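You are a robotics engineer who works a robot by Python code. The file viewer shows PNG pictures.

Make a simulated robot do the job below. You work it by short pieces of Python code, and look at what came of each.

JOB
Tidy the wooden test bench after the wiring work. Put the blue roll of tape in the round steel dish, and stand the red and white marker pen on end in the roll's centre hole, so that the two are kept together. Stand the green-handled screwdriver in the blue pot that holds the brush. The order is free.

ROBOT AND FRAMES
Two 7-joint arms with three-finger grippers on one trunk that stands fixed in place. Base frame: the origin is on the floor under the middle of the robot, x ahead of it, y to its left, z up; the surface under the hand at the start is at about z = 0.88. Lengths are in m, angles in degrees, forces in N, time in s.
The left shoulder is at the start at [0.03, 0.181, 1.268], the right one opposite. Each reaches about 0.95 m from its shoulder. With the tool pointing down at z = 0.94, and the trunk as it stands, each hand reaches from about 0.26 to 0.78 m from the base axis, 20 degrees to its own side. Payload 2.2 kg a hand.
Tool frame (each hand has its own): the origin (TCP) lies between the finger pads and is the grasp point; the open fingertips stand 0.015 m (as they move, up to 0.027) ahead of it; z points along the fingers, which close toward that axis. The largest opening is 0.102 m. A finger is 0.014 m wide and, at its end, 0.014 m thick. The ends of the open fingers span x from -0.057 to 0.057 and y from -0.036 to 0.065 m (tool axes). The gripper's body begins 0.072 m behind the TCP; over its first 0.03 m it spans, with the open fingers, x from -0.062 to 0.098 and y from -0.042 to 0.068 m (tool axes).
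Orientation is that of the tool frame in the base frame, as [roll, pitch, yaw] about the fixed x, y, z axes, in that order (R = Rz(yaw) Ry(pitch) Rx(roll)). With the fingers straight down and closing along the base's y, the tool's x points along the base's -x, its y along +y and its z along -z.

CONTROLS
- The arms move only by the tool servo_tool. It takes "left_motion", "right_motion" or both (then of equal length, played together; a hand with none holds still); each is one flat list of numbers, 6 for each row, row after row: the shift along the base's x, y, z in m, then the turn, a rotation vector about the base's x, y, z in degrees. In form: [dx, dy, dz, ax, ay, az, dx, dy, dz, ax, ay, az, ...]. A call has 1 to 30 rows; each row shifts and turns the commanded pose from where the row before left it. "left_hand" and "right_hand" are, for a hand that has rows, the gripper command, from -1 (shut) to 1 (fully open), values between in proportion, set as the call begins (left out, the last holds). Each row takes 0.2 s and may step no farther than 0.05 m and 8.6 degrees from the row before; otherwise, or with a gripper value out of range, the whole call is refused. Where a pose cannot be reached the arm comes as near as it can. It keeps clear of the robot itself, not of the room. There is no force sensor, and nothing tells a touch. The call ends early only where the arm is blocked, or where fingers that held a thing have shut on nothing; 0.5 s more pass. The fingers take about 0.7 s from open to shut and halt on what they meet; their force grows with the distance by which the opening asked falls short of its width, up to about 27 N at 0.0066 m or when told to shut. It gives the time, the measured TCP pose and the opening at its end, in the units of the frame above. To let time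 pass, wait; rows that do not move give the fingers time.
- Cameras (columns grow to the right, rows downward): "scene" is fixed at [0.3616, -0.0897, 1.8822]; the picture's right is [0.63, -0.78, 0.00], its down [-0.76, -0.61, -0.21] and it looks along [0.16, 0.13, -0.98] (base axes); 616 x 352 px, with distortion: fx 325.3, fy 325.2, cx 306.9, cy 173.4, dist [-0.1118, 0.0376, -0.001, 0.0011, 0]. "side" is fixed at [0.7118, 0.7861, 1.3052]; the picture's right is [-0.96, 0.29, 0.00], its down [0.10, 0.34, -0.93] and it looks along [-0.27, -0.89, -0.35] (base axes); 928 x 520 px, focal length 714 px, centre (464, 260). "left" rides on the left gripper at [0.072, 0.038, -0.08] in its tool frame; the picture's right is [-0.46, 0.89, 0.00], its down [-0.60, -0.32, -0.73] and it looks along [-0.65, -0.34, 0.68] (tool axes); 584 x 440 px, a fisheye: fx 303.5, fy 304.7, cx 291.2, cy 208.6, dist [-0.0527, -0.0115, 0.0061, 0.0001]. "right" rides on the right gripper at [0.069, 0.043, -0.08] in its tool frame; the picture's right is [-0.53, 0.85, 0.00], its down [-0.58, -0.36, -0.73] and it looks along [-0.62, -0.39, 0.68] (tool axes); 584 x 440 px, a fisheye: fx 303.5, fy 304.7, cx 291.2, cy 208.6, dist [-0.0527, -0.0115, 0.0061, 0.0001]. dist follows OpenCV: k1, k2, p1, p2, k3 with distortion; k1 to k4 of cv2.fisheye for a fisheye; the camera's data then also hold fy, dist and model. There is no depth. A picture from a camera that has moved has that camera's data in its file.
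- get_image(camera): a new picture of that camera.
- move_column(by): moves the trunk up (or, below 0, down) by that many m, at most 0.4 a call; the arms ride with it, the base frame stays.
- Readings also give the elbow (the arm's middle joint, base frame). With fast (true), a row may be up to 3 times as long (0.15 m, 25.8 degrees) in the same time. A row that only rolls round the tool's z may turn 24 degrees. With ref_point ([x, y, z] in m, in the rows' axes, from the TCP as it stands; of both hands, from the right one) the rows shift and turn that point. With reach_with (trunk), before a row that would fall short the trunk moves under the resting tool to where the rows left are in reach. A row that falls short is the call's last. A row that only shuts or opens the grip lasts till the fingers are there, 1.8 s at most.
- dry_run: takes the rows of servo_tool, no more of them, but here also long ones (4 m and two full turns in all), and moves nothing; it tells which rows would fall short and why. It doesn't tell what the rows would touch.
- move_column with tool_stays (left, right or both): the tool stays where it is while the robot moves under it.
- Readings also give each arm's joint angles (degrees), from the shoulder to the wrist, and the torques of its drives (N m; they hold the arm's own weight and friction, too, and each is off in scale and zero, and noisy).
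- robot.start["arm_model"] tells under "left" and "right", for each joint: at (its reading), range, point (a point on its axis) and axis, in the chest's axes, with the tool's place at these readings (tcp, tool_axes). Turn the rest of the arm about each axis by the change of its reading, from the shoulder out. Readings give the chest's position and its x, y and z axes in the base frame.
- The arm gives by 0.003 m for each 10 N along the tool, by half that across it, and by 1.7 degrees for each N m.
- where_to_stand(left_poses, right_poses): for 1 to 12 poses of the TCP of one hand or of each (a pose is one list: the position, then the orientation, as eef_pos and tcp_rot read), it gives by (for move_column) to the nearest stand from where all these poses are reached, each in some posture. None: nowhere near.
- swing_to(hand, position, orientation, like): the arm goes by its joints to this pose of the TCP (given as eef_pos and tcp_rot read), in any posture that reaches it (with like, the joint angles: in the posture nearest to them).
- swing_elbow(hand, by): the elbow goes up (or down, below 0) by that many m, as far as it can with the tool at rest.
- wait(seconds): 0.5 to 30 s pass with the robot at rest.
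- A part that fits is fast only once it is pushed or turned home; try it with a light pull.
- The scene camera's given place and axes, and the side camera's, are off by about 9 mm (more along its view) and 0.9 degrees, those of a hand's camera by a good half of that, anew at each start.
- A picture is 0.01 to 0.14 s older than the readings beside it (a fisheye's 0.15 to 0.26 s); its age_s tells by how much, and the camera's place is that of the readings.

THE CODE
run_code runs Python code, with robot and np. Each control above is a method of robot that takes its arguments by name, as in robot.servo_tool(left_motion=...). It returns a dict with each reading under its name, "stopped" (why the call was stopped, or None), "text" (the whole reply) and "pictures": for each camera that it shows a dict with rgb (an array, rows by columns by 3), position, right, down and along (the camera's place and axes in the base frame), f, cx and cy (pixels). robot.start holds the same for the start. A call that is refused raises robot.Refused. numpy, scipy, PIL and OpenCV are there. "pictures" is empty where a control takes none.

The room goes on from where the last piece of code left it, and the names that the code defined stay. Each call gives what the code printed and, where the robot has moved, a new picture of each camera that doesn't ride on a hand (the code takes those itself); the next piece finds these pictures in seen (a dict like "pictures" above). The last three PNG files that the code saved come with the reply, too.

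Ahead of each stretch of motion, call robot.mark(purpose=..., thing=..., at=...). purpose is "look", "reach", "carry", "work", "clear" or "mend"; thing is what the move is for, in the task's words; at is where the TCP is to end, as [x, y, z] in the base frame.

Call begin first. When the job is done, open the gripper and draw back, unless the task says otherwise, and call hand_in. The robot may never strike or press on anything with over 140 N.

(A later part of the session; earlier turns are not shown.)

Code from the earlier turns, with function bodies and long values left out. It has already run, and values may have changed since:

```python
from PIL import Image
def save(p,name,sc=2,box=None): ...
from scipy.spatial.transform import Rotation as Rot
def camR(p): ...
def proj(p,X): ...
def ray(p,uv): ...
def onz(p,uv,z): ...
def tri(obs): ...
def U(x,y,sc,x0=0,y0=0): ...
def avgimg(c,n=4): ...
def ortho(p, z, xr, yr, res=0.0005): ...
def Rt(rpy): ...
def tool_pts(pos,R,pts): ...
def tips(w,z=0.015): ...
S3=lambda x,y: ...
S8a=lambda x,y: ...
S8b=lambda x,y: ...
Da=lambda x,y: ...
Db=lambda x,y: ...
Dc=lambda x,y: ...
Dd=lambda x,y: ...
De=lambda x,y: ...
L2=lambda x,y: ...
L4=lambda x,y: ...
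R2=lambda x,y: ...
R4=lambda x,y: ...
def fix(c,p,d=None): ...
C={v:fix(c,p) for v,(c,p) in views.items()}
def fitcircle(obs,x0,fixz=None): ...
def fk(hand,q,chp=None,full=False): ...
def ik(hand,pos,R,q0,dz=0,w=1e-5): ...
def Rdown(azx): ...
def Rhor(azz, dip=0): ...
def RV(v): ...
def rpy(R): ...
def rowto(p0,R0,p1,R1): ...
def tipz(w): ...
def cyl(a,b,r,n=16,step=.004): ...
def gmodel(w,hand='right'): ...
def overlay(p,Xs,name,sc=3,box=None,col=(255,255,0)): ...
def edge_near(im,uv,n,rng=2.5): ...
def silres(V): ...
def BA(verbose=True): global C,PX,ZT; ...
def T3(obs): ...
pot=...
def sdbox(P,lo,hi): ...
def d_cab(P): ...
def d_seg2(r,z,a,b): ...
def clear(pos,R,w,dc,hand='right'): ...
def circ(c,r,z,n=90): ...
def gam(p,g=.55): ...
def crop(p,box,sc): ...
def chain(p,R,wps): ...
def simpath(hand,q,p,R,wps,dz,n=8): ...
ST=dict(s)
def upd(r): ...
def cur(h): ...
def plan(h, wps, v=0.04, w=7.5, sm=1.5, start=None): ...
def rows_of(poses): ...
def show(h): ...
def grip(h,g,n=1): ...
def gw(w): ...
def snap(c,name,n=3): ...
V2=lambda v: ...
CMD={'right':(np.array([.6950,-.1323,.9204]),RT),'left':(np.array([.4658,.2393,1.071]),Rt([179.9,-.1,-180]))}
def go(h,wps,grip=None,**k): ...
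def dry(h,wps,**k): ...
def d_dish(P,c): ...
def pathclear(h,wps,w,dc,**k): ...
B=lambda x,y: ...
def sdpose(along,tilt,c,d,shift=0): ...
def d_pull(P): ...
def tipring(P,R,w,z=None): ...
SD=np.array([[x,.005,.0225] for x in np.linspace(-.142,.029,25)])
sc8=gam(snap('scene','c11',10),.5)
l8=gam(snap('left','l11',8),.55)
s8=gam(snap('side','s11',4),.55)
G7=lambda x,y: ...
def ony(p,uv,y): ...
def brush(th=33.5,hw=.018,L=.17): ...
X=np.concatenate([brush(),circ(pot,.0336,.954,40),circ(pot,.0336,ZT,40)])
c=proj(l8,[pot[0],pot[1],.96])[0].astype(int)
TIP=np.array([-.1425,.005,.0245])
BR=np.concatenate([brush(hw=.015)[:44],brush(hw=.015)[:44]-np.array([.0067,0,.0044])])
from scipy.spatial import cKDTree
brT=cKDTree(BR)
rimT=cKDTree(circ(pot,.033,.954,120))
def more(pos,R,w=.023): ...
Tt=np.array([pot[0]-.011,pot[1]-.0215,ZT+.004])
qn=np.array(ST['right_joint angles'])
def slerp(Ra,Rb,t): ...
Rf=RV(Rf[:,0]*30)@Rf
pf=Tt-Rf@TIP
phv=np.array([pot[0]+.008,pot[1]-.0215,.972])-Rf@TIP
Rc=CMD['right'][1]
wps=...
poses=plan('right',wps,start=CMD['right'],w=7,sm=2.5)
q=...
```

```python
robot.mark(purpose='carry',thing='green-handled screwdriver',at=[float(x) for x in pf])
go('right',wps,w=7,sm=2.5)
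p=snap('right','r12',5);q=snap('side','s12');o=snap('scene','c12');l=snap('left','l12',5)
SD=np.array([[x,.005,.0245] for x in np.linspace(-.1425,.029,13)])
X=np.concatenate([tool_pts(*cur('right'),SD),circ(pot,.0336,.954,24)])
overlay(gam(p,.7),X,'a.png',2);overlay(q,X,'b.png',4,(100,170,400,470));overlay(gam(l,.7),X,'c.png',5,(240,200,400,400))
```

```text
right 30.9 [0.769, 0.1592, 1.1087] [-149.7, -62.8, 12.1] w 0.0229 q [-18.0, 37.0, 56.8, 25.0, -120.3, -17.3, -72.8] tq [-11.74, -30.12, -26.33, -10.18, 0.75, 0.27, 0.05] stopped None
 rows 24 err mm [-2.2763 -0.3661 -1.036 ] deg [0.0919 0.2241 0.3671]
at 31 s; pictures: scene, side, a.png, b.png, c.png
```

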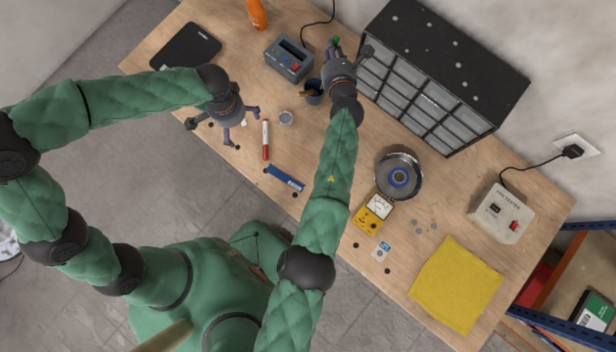

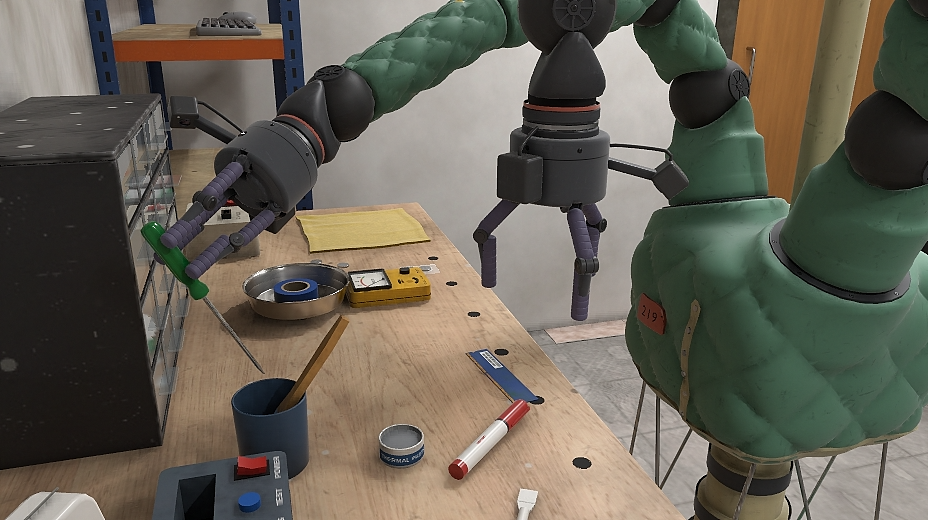

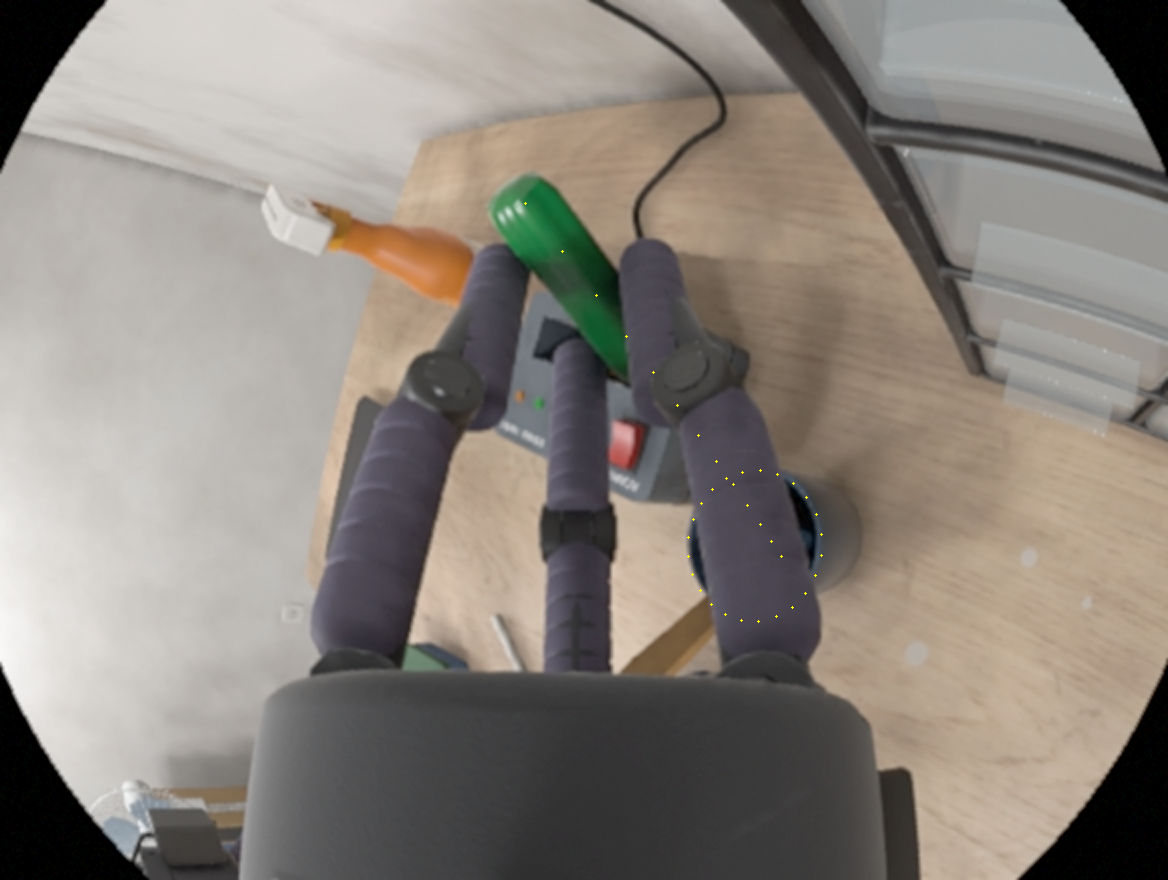

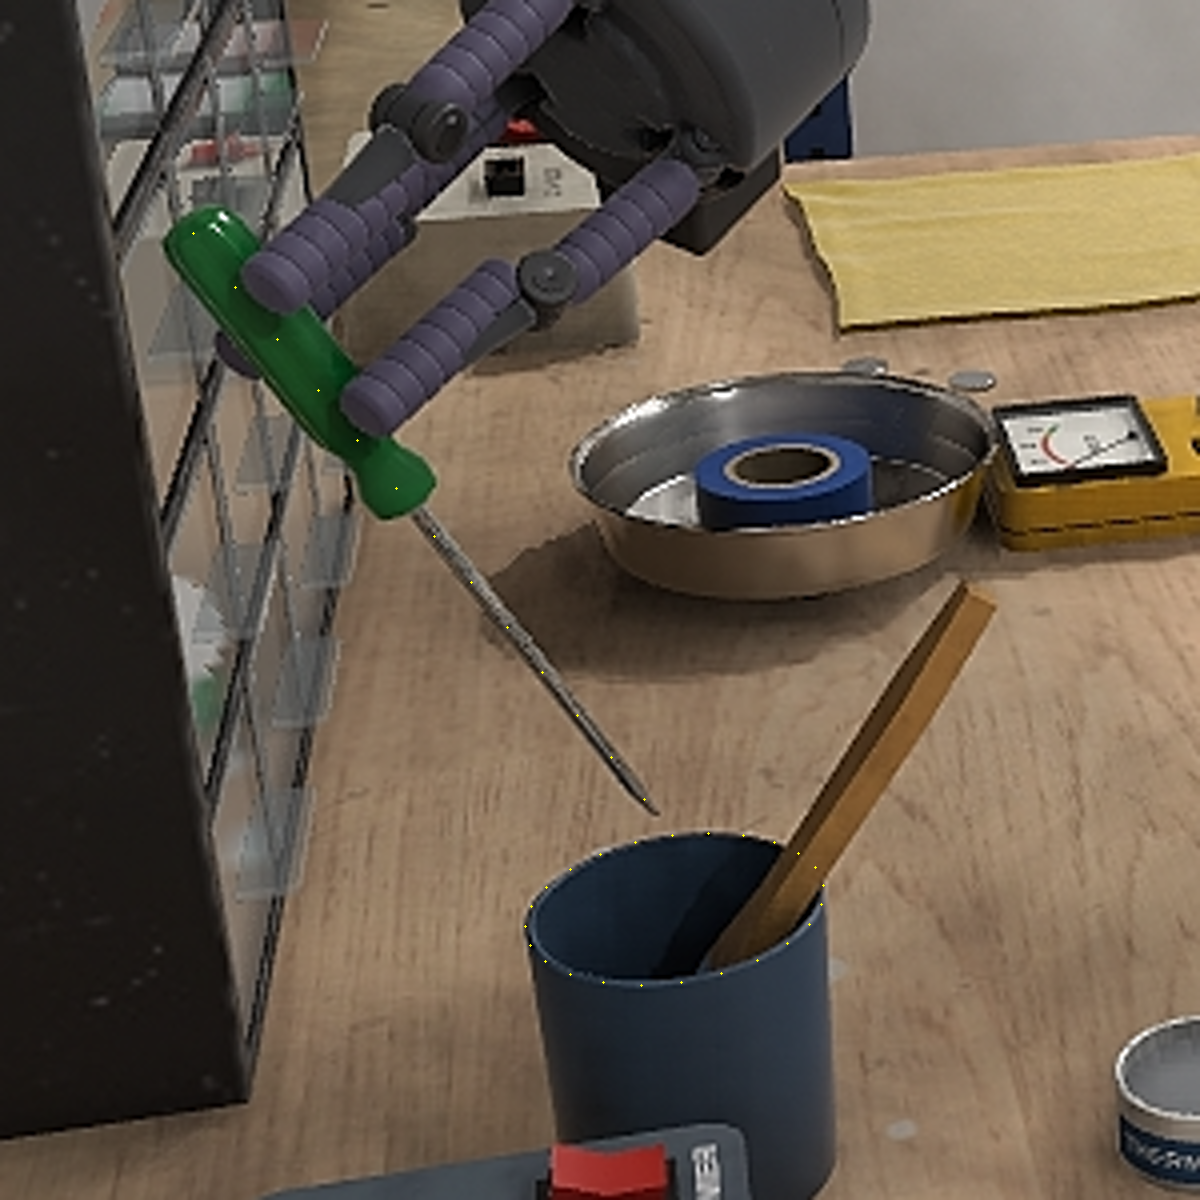

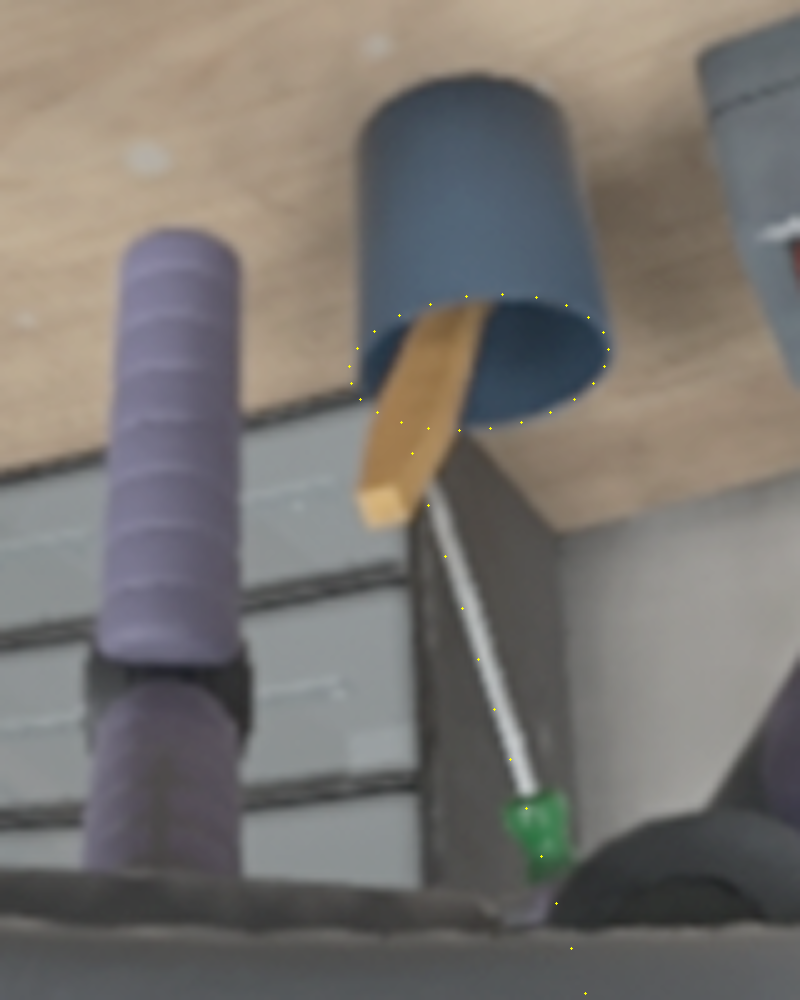

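```python
P_,R_=cur('right');TIP=np.array([-.1465,.005,.0245]);tipnow=P_+R_@TIP+[0,.001,0];print(tipnow,tipnow-[pot[0],pot[1],ZT],ony(C['s12'],U(657,814,4,100,170),tipnow[1]))
Tt=np.array([pot[0]-.010,pot[1]-.0215,ZT+.005]);dlt=Tt-tipnow;print(dlt)
pf=CMD['right'][0]+dlt;pm=CMD['right'][0]+dlt*.68
go('right',[(pm,Rf,.012)])
q=snap('side','s13');l=snap('left','l13',5);p=snap('right','r13',5)
SD=np.array([[x,.005,.0245] for x in np.linspace(-.1465,.029,13)])
X=np.concatenate([tool_pts(*cur('right'),SD),circ(pot,.0336,.954,24),[PX['brush']]])
overlay(gam(p,.6),X,'a.png',2);overlay(gam(q,.7),X,'b.png',5,(140,230,380,480));overlay(gam(l,.7),X,'c.png',5,(240,200,400,400))
```

```text
[0.7224 0.1584 0.9676] [ 0.0034 -0.0213  0.0888] [0.7216 0.1584 0.9669]
[-0.0134 -0.0002 -0.0838]
right 33.3 [0.7615, 0.1595, 1.0525] [-149.8, -62.8, 12.1] w 0.0229 q [-16.5, 39.3, 65.6, 16.2, -112.7, -17.4, -81.6] tq [-10.39, -29.3, -25.3, -9.69, 0.65, -0.18, 0.03] stopped None
 rows 7 err mm [-0.6601  0.0604 -0.2448] deg [0.0473 0.2146 0.278 ]
at 33 s; pictures: scene, side, a.png, b.png, c.png
```

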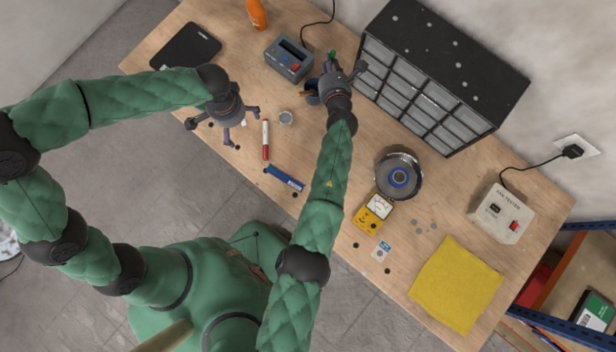

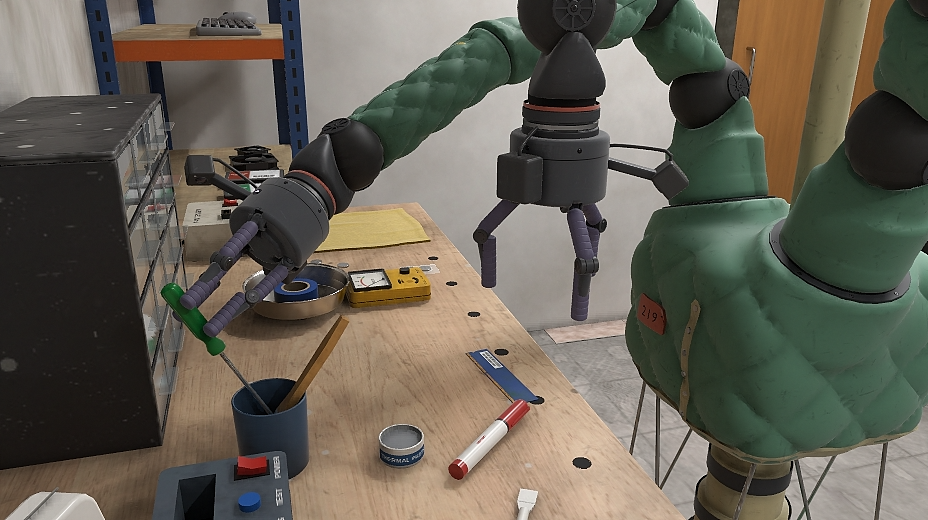

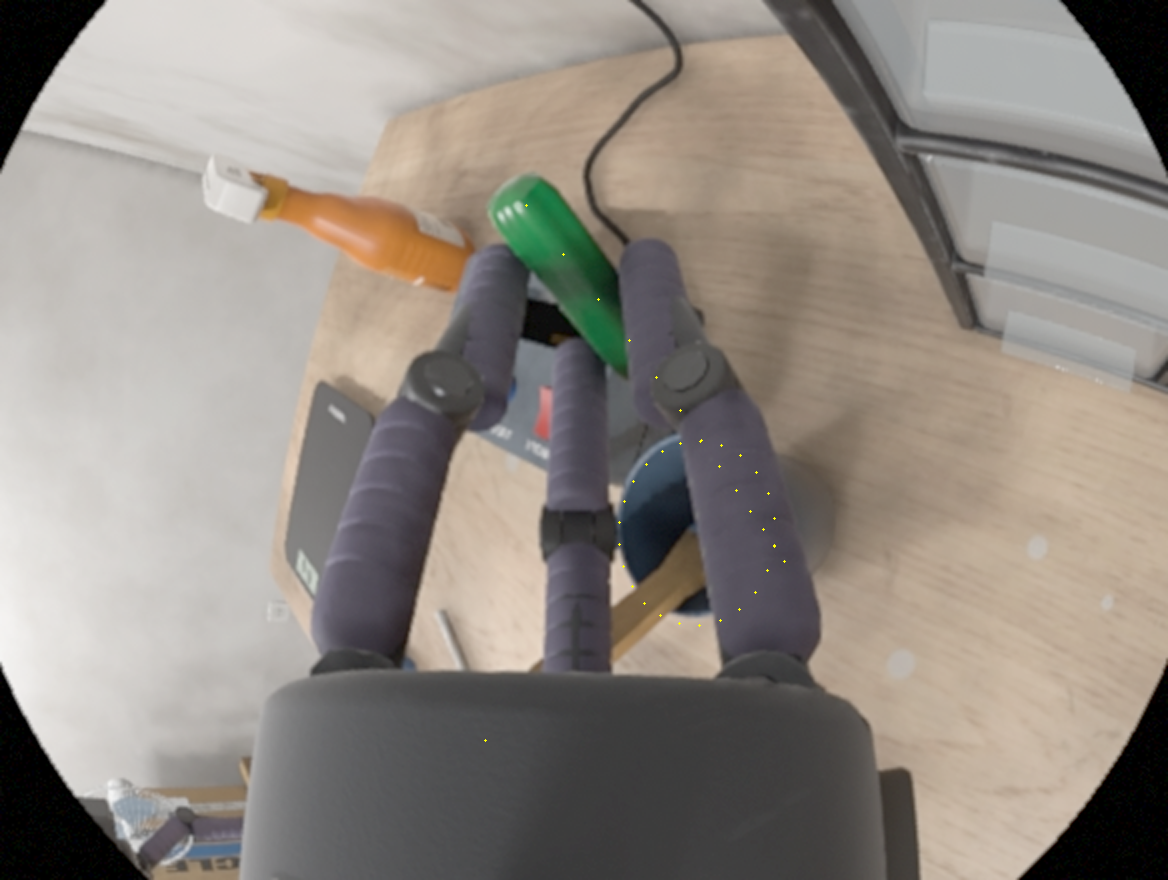

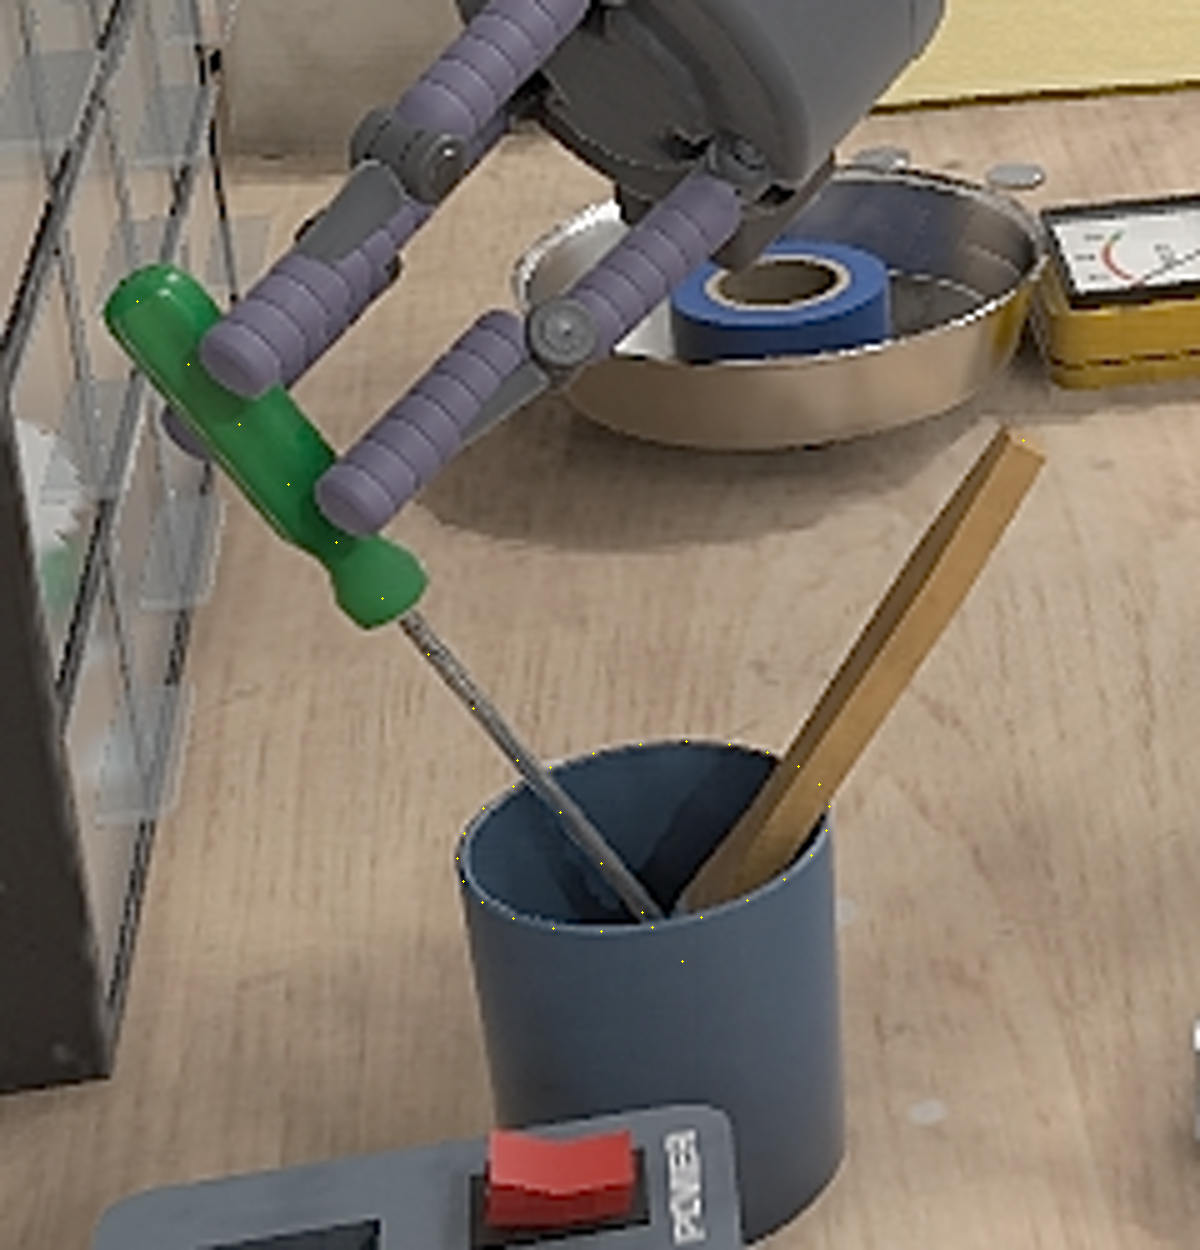

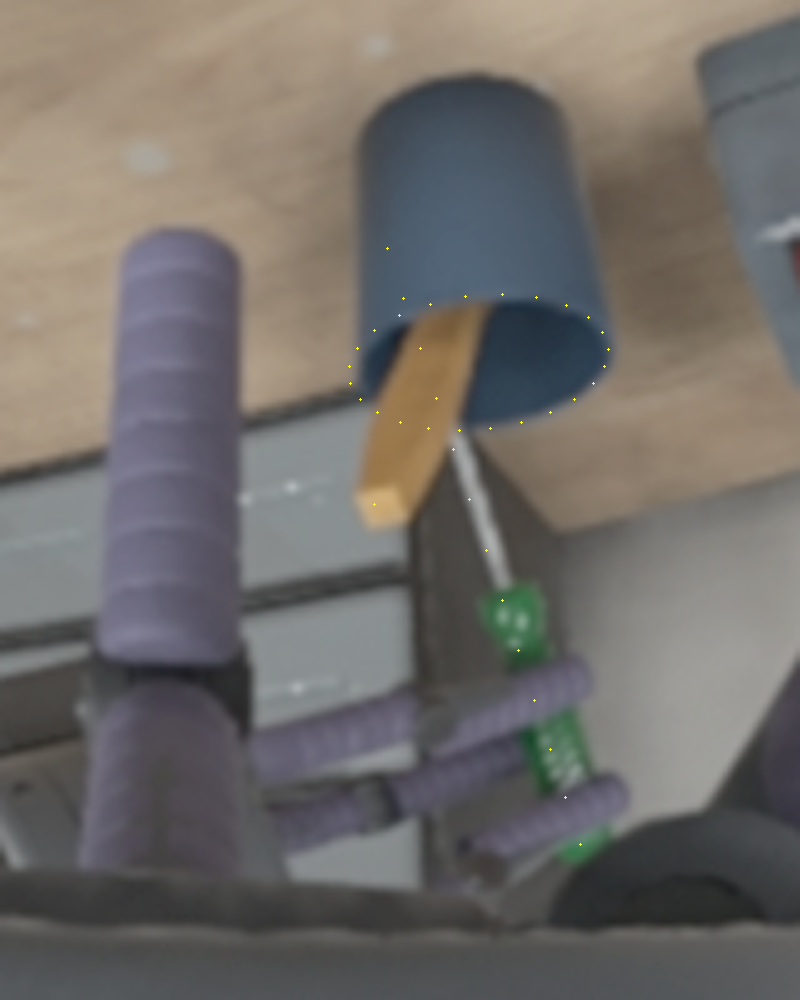

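```python
go('right',[(pf+[-.001,0,-.0005],Rf,.008)])
q=snap('side','s14');p=snap('right','r14',5)
X=np.concatenate([tool_pts(*cur('right'),SD),circ(pot,.0336,.954,24),[PX['brush']]]);print(X[0]-[pot[0],pot[1],ZT])
overlay(gam(p,.6),X,'a.png',2);overlay(gam(q,.7),X,'b.png',5,(140,230,380,480))
```

```text
right 34.7 [0.7574, 0.1595, 1.0252] [-149.6, -62.9, 11.9] w 0.0229 q [-15.7, 40.7, 67.1, 15.9, -104.9, -17.2, -90.2] tq [-11.09, -29.48, -25.18, -9.46, 0.64, -0.14, 0.01] stopped None
 rows 5 err mm [ 0.5298  0.12   -0.2254] deg [0.1573 0.1355 0.2562]
[-0.008  -0.0218  0.0052]
at 35 s; pictures: scene, side, a.png, b.png
```

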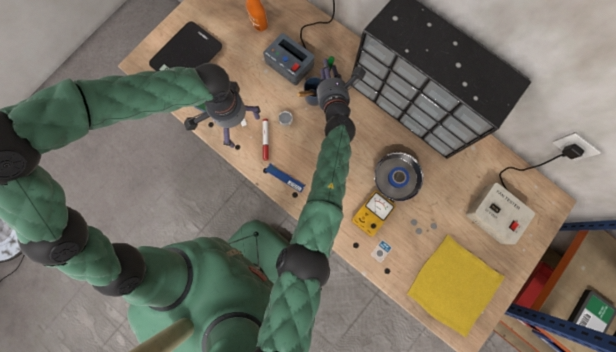

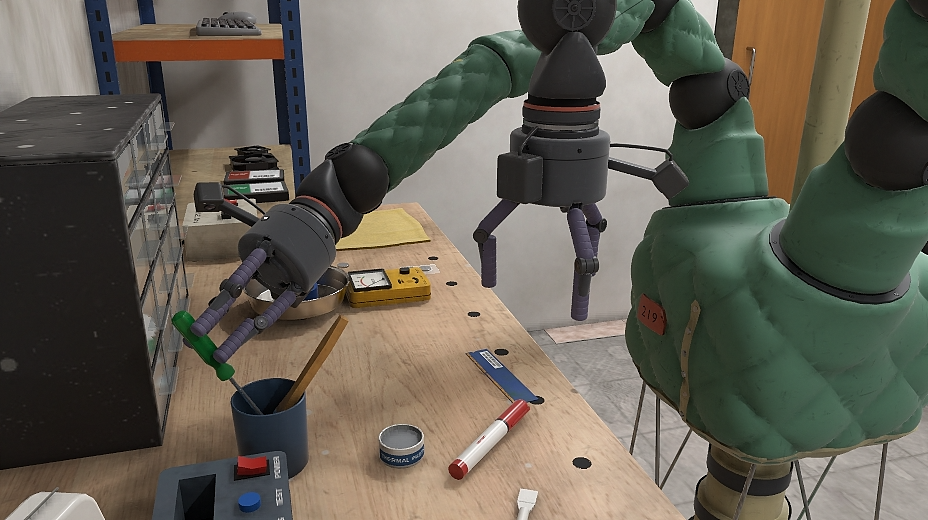

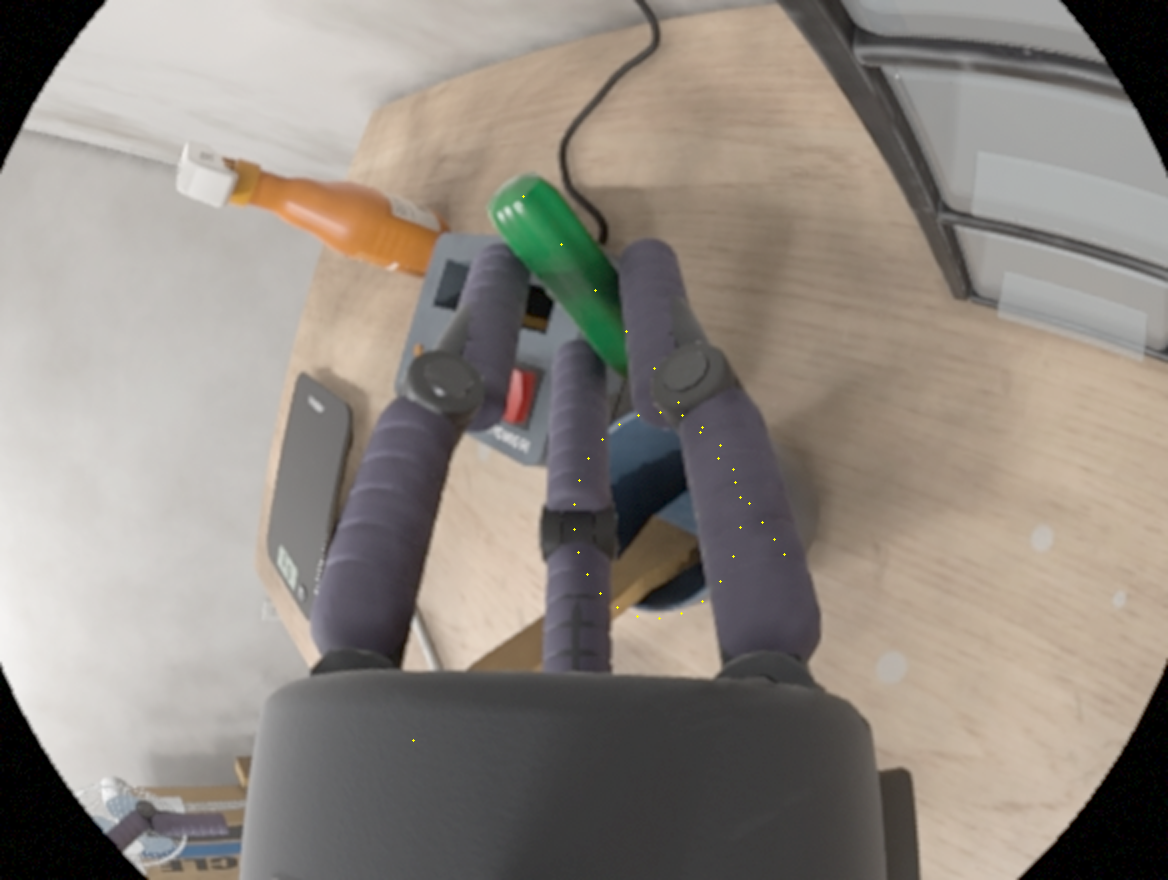

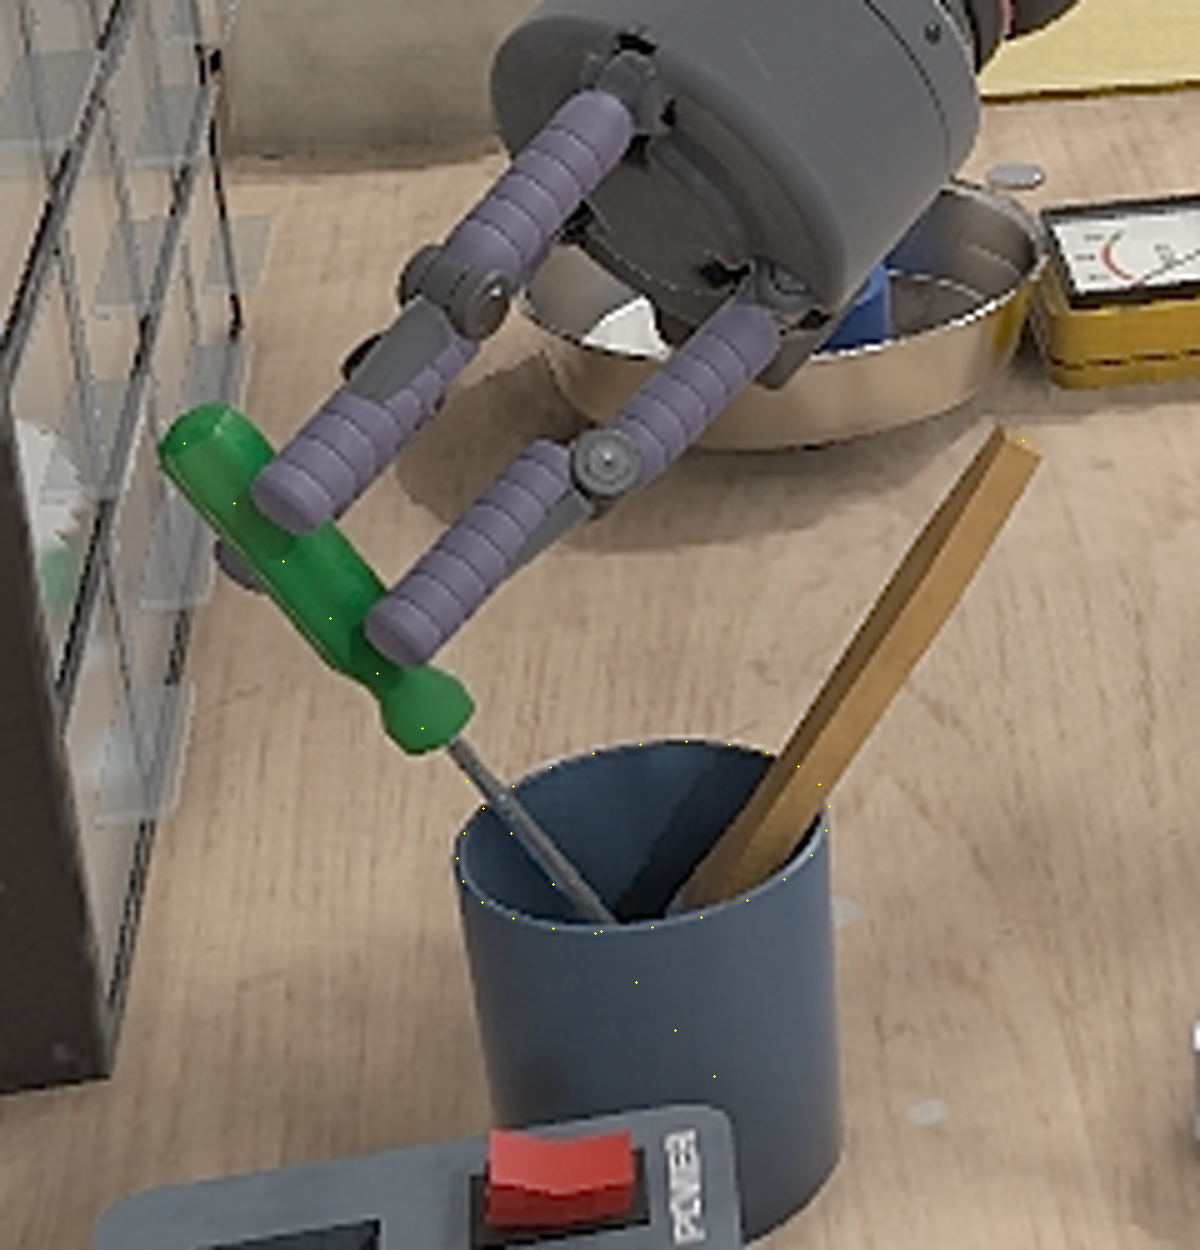

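```python
robot.mark(purpose='clear',thing='green-handled screwdriver',at=[.52,-.38,1.1])
grip('right',gw(.048))
q=snap('side','s15');p=snap('right','r15',5);l=snap('left','l15',3)
overlay(gam(p,.6),X,'a.png',2);overlay(gam(q,.7),X,'b.png',5,(140,230,380,480));overlay(gam(l,.7),X,'c.png',5,(240,200,400,400))
```

```text
right 35.5 [0.7573, 0.1593, 1.0254] [-149.7, -62.7, 12.2] w 0.0458 q [-15.8, 40.6, 67.0, 16.1, -105.0, -17.2, -90.0] tq [-10.98, -28.71, -24.3, -10.12, 0.72, -0.35, -0.02] stopped None
at 36 s; pictures: scene, side, a.png, b.png, c.png
```

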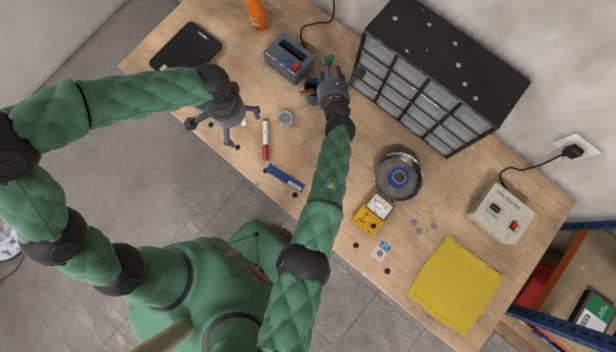

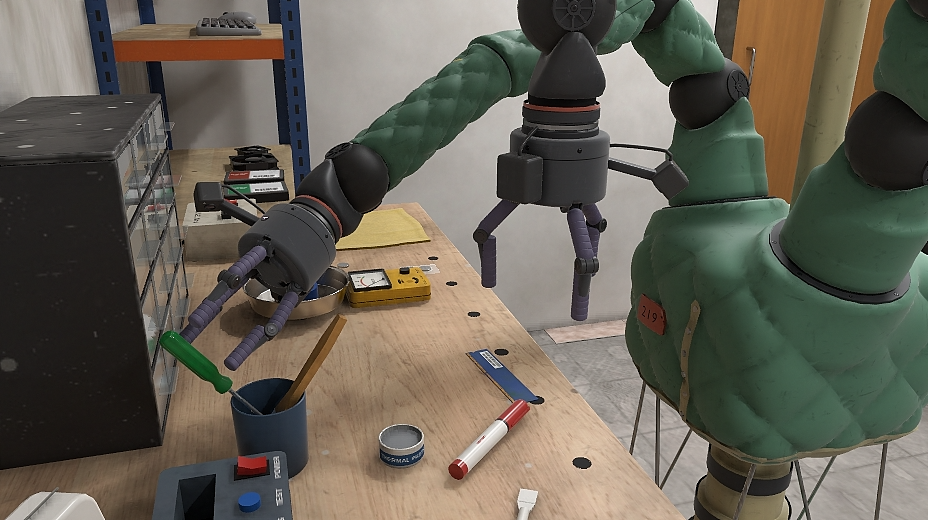

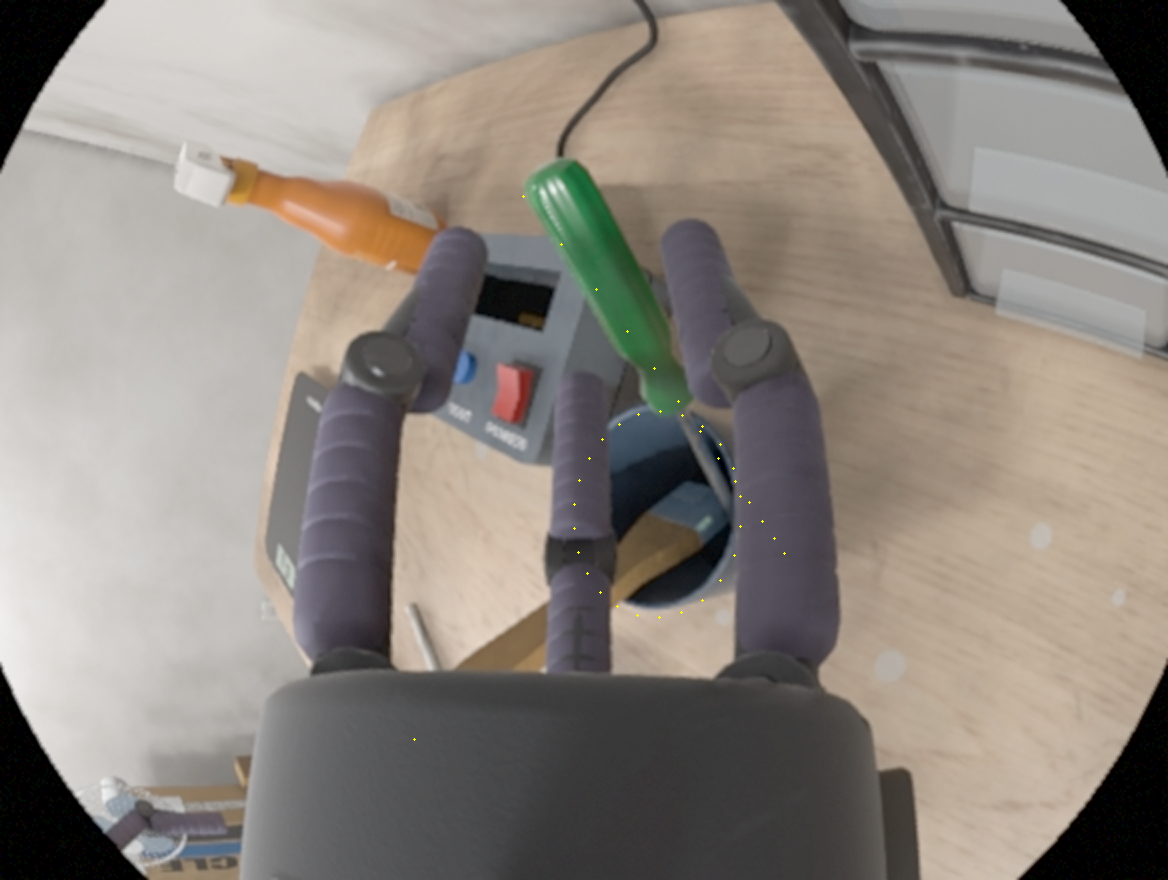

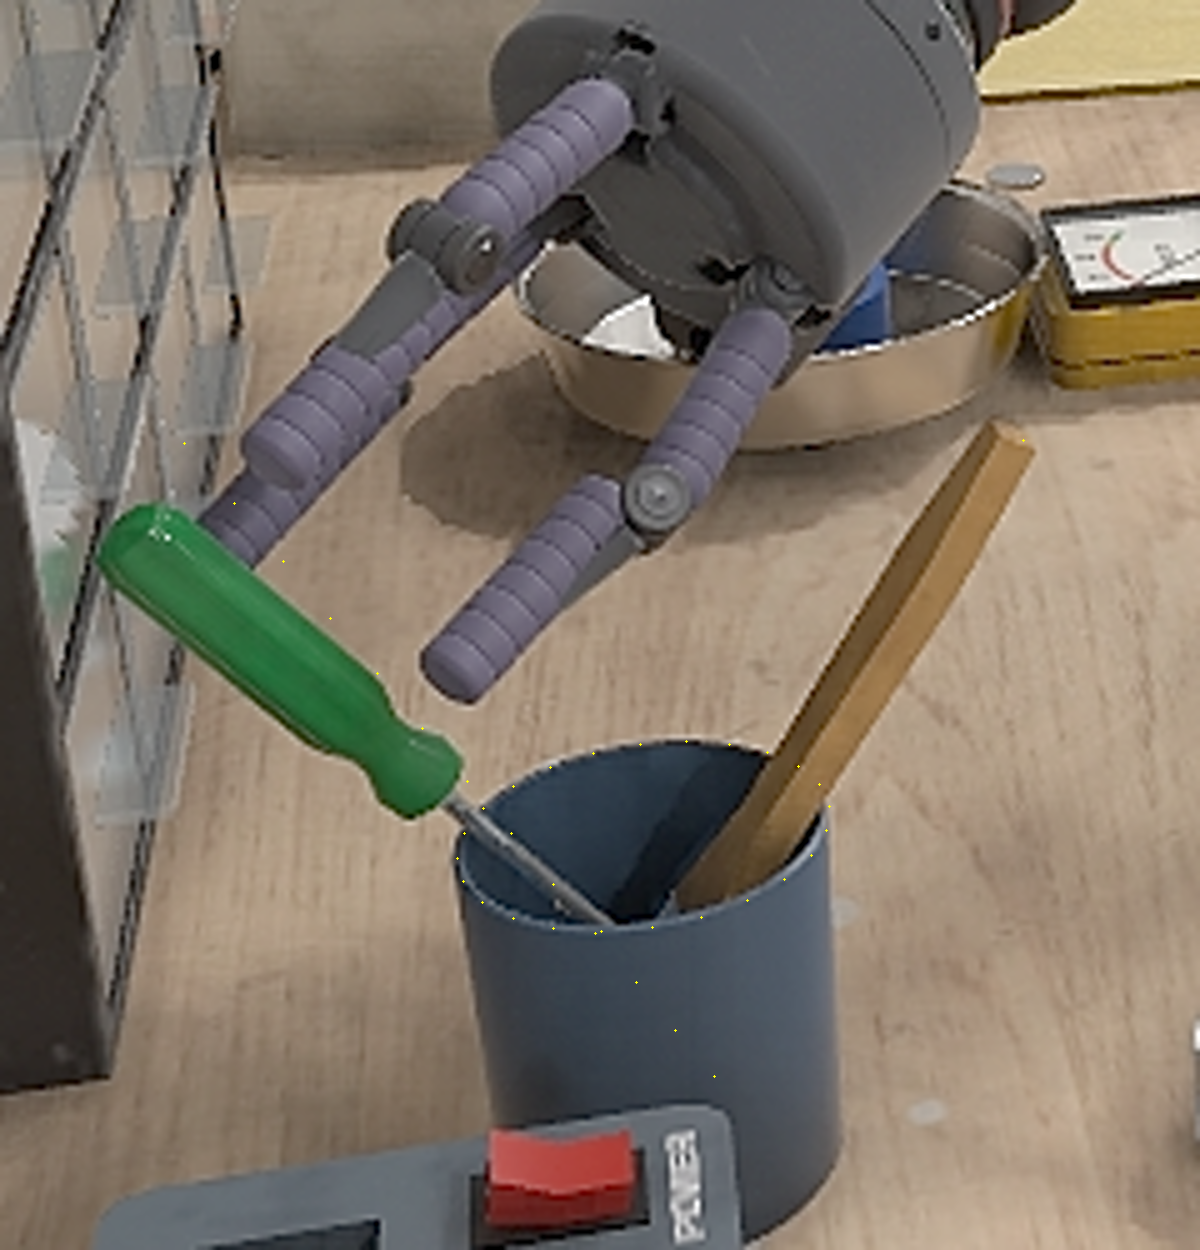

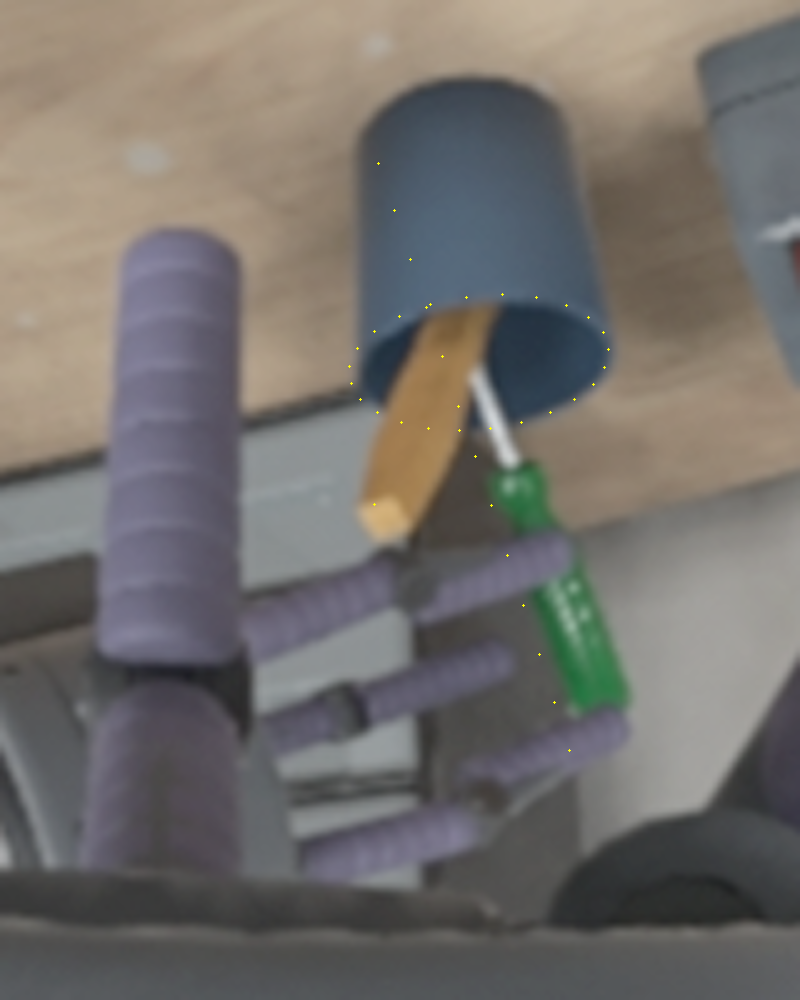

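```python
A=V2('r15');B=lambda x,y:('s15',U(x,y,5,140,230));Lc=lambda x,y:('l15',U(x-8,y-2,5,240,200))
col,e=T3([A(683,412),B(448,799),Lc(513,466)]);print(col,e)
but,e=T3([A(549,177),B(126,529),Lc(603,712)]);print(but,e)
d=(but-col)/np.linalg.norm(but-col);print('tilt',np.degrees(np.arccos(d[2])),'az',np.degrees(np.arctan2(d[1],d[0])),'tip',col-d*.098-[pot[0],pot[1],ZT])
sN=snap('side','s15b',6);lN=snap('left','l15b',8)
Image.fromarray(np.hstack([crop(gam(C['s13'],.7),(268,308,358,420),8),crop(gam(sN,.7),(268,308,358,420),8)])).save('a.png')
Image.fromarray(np.hstack([crop(C['l13'],(302,285,334,317),18),crop(lN,(302,285,334,317),18)])).save('b.png')
Image.fromarray(np.hstack([crop(gam(C['r14'],.5),(290,210,380,320),8),crop(gam(C['r15'],.5),(290,210,380,320),8)])).save('c.png')
```

```text
[0.7538 0.1733 0.9633] [-0.2228  0.0802 -0.6062 -0.459  -0.2958 -1.0563]
[0.7989 0.1826 1.029 ] [ 0.6201  0.057   0.6148 -0.2802  1.7505  1.0491]
tilt 35.025167670816614 az 11.64363721545014 tip [-0.0203 -0.0178  0.0043]
at 36 s; pictures: a.png, b.png, c.png
```

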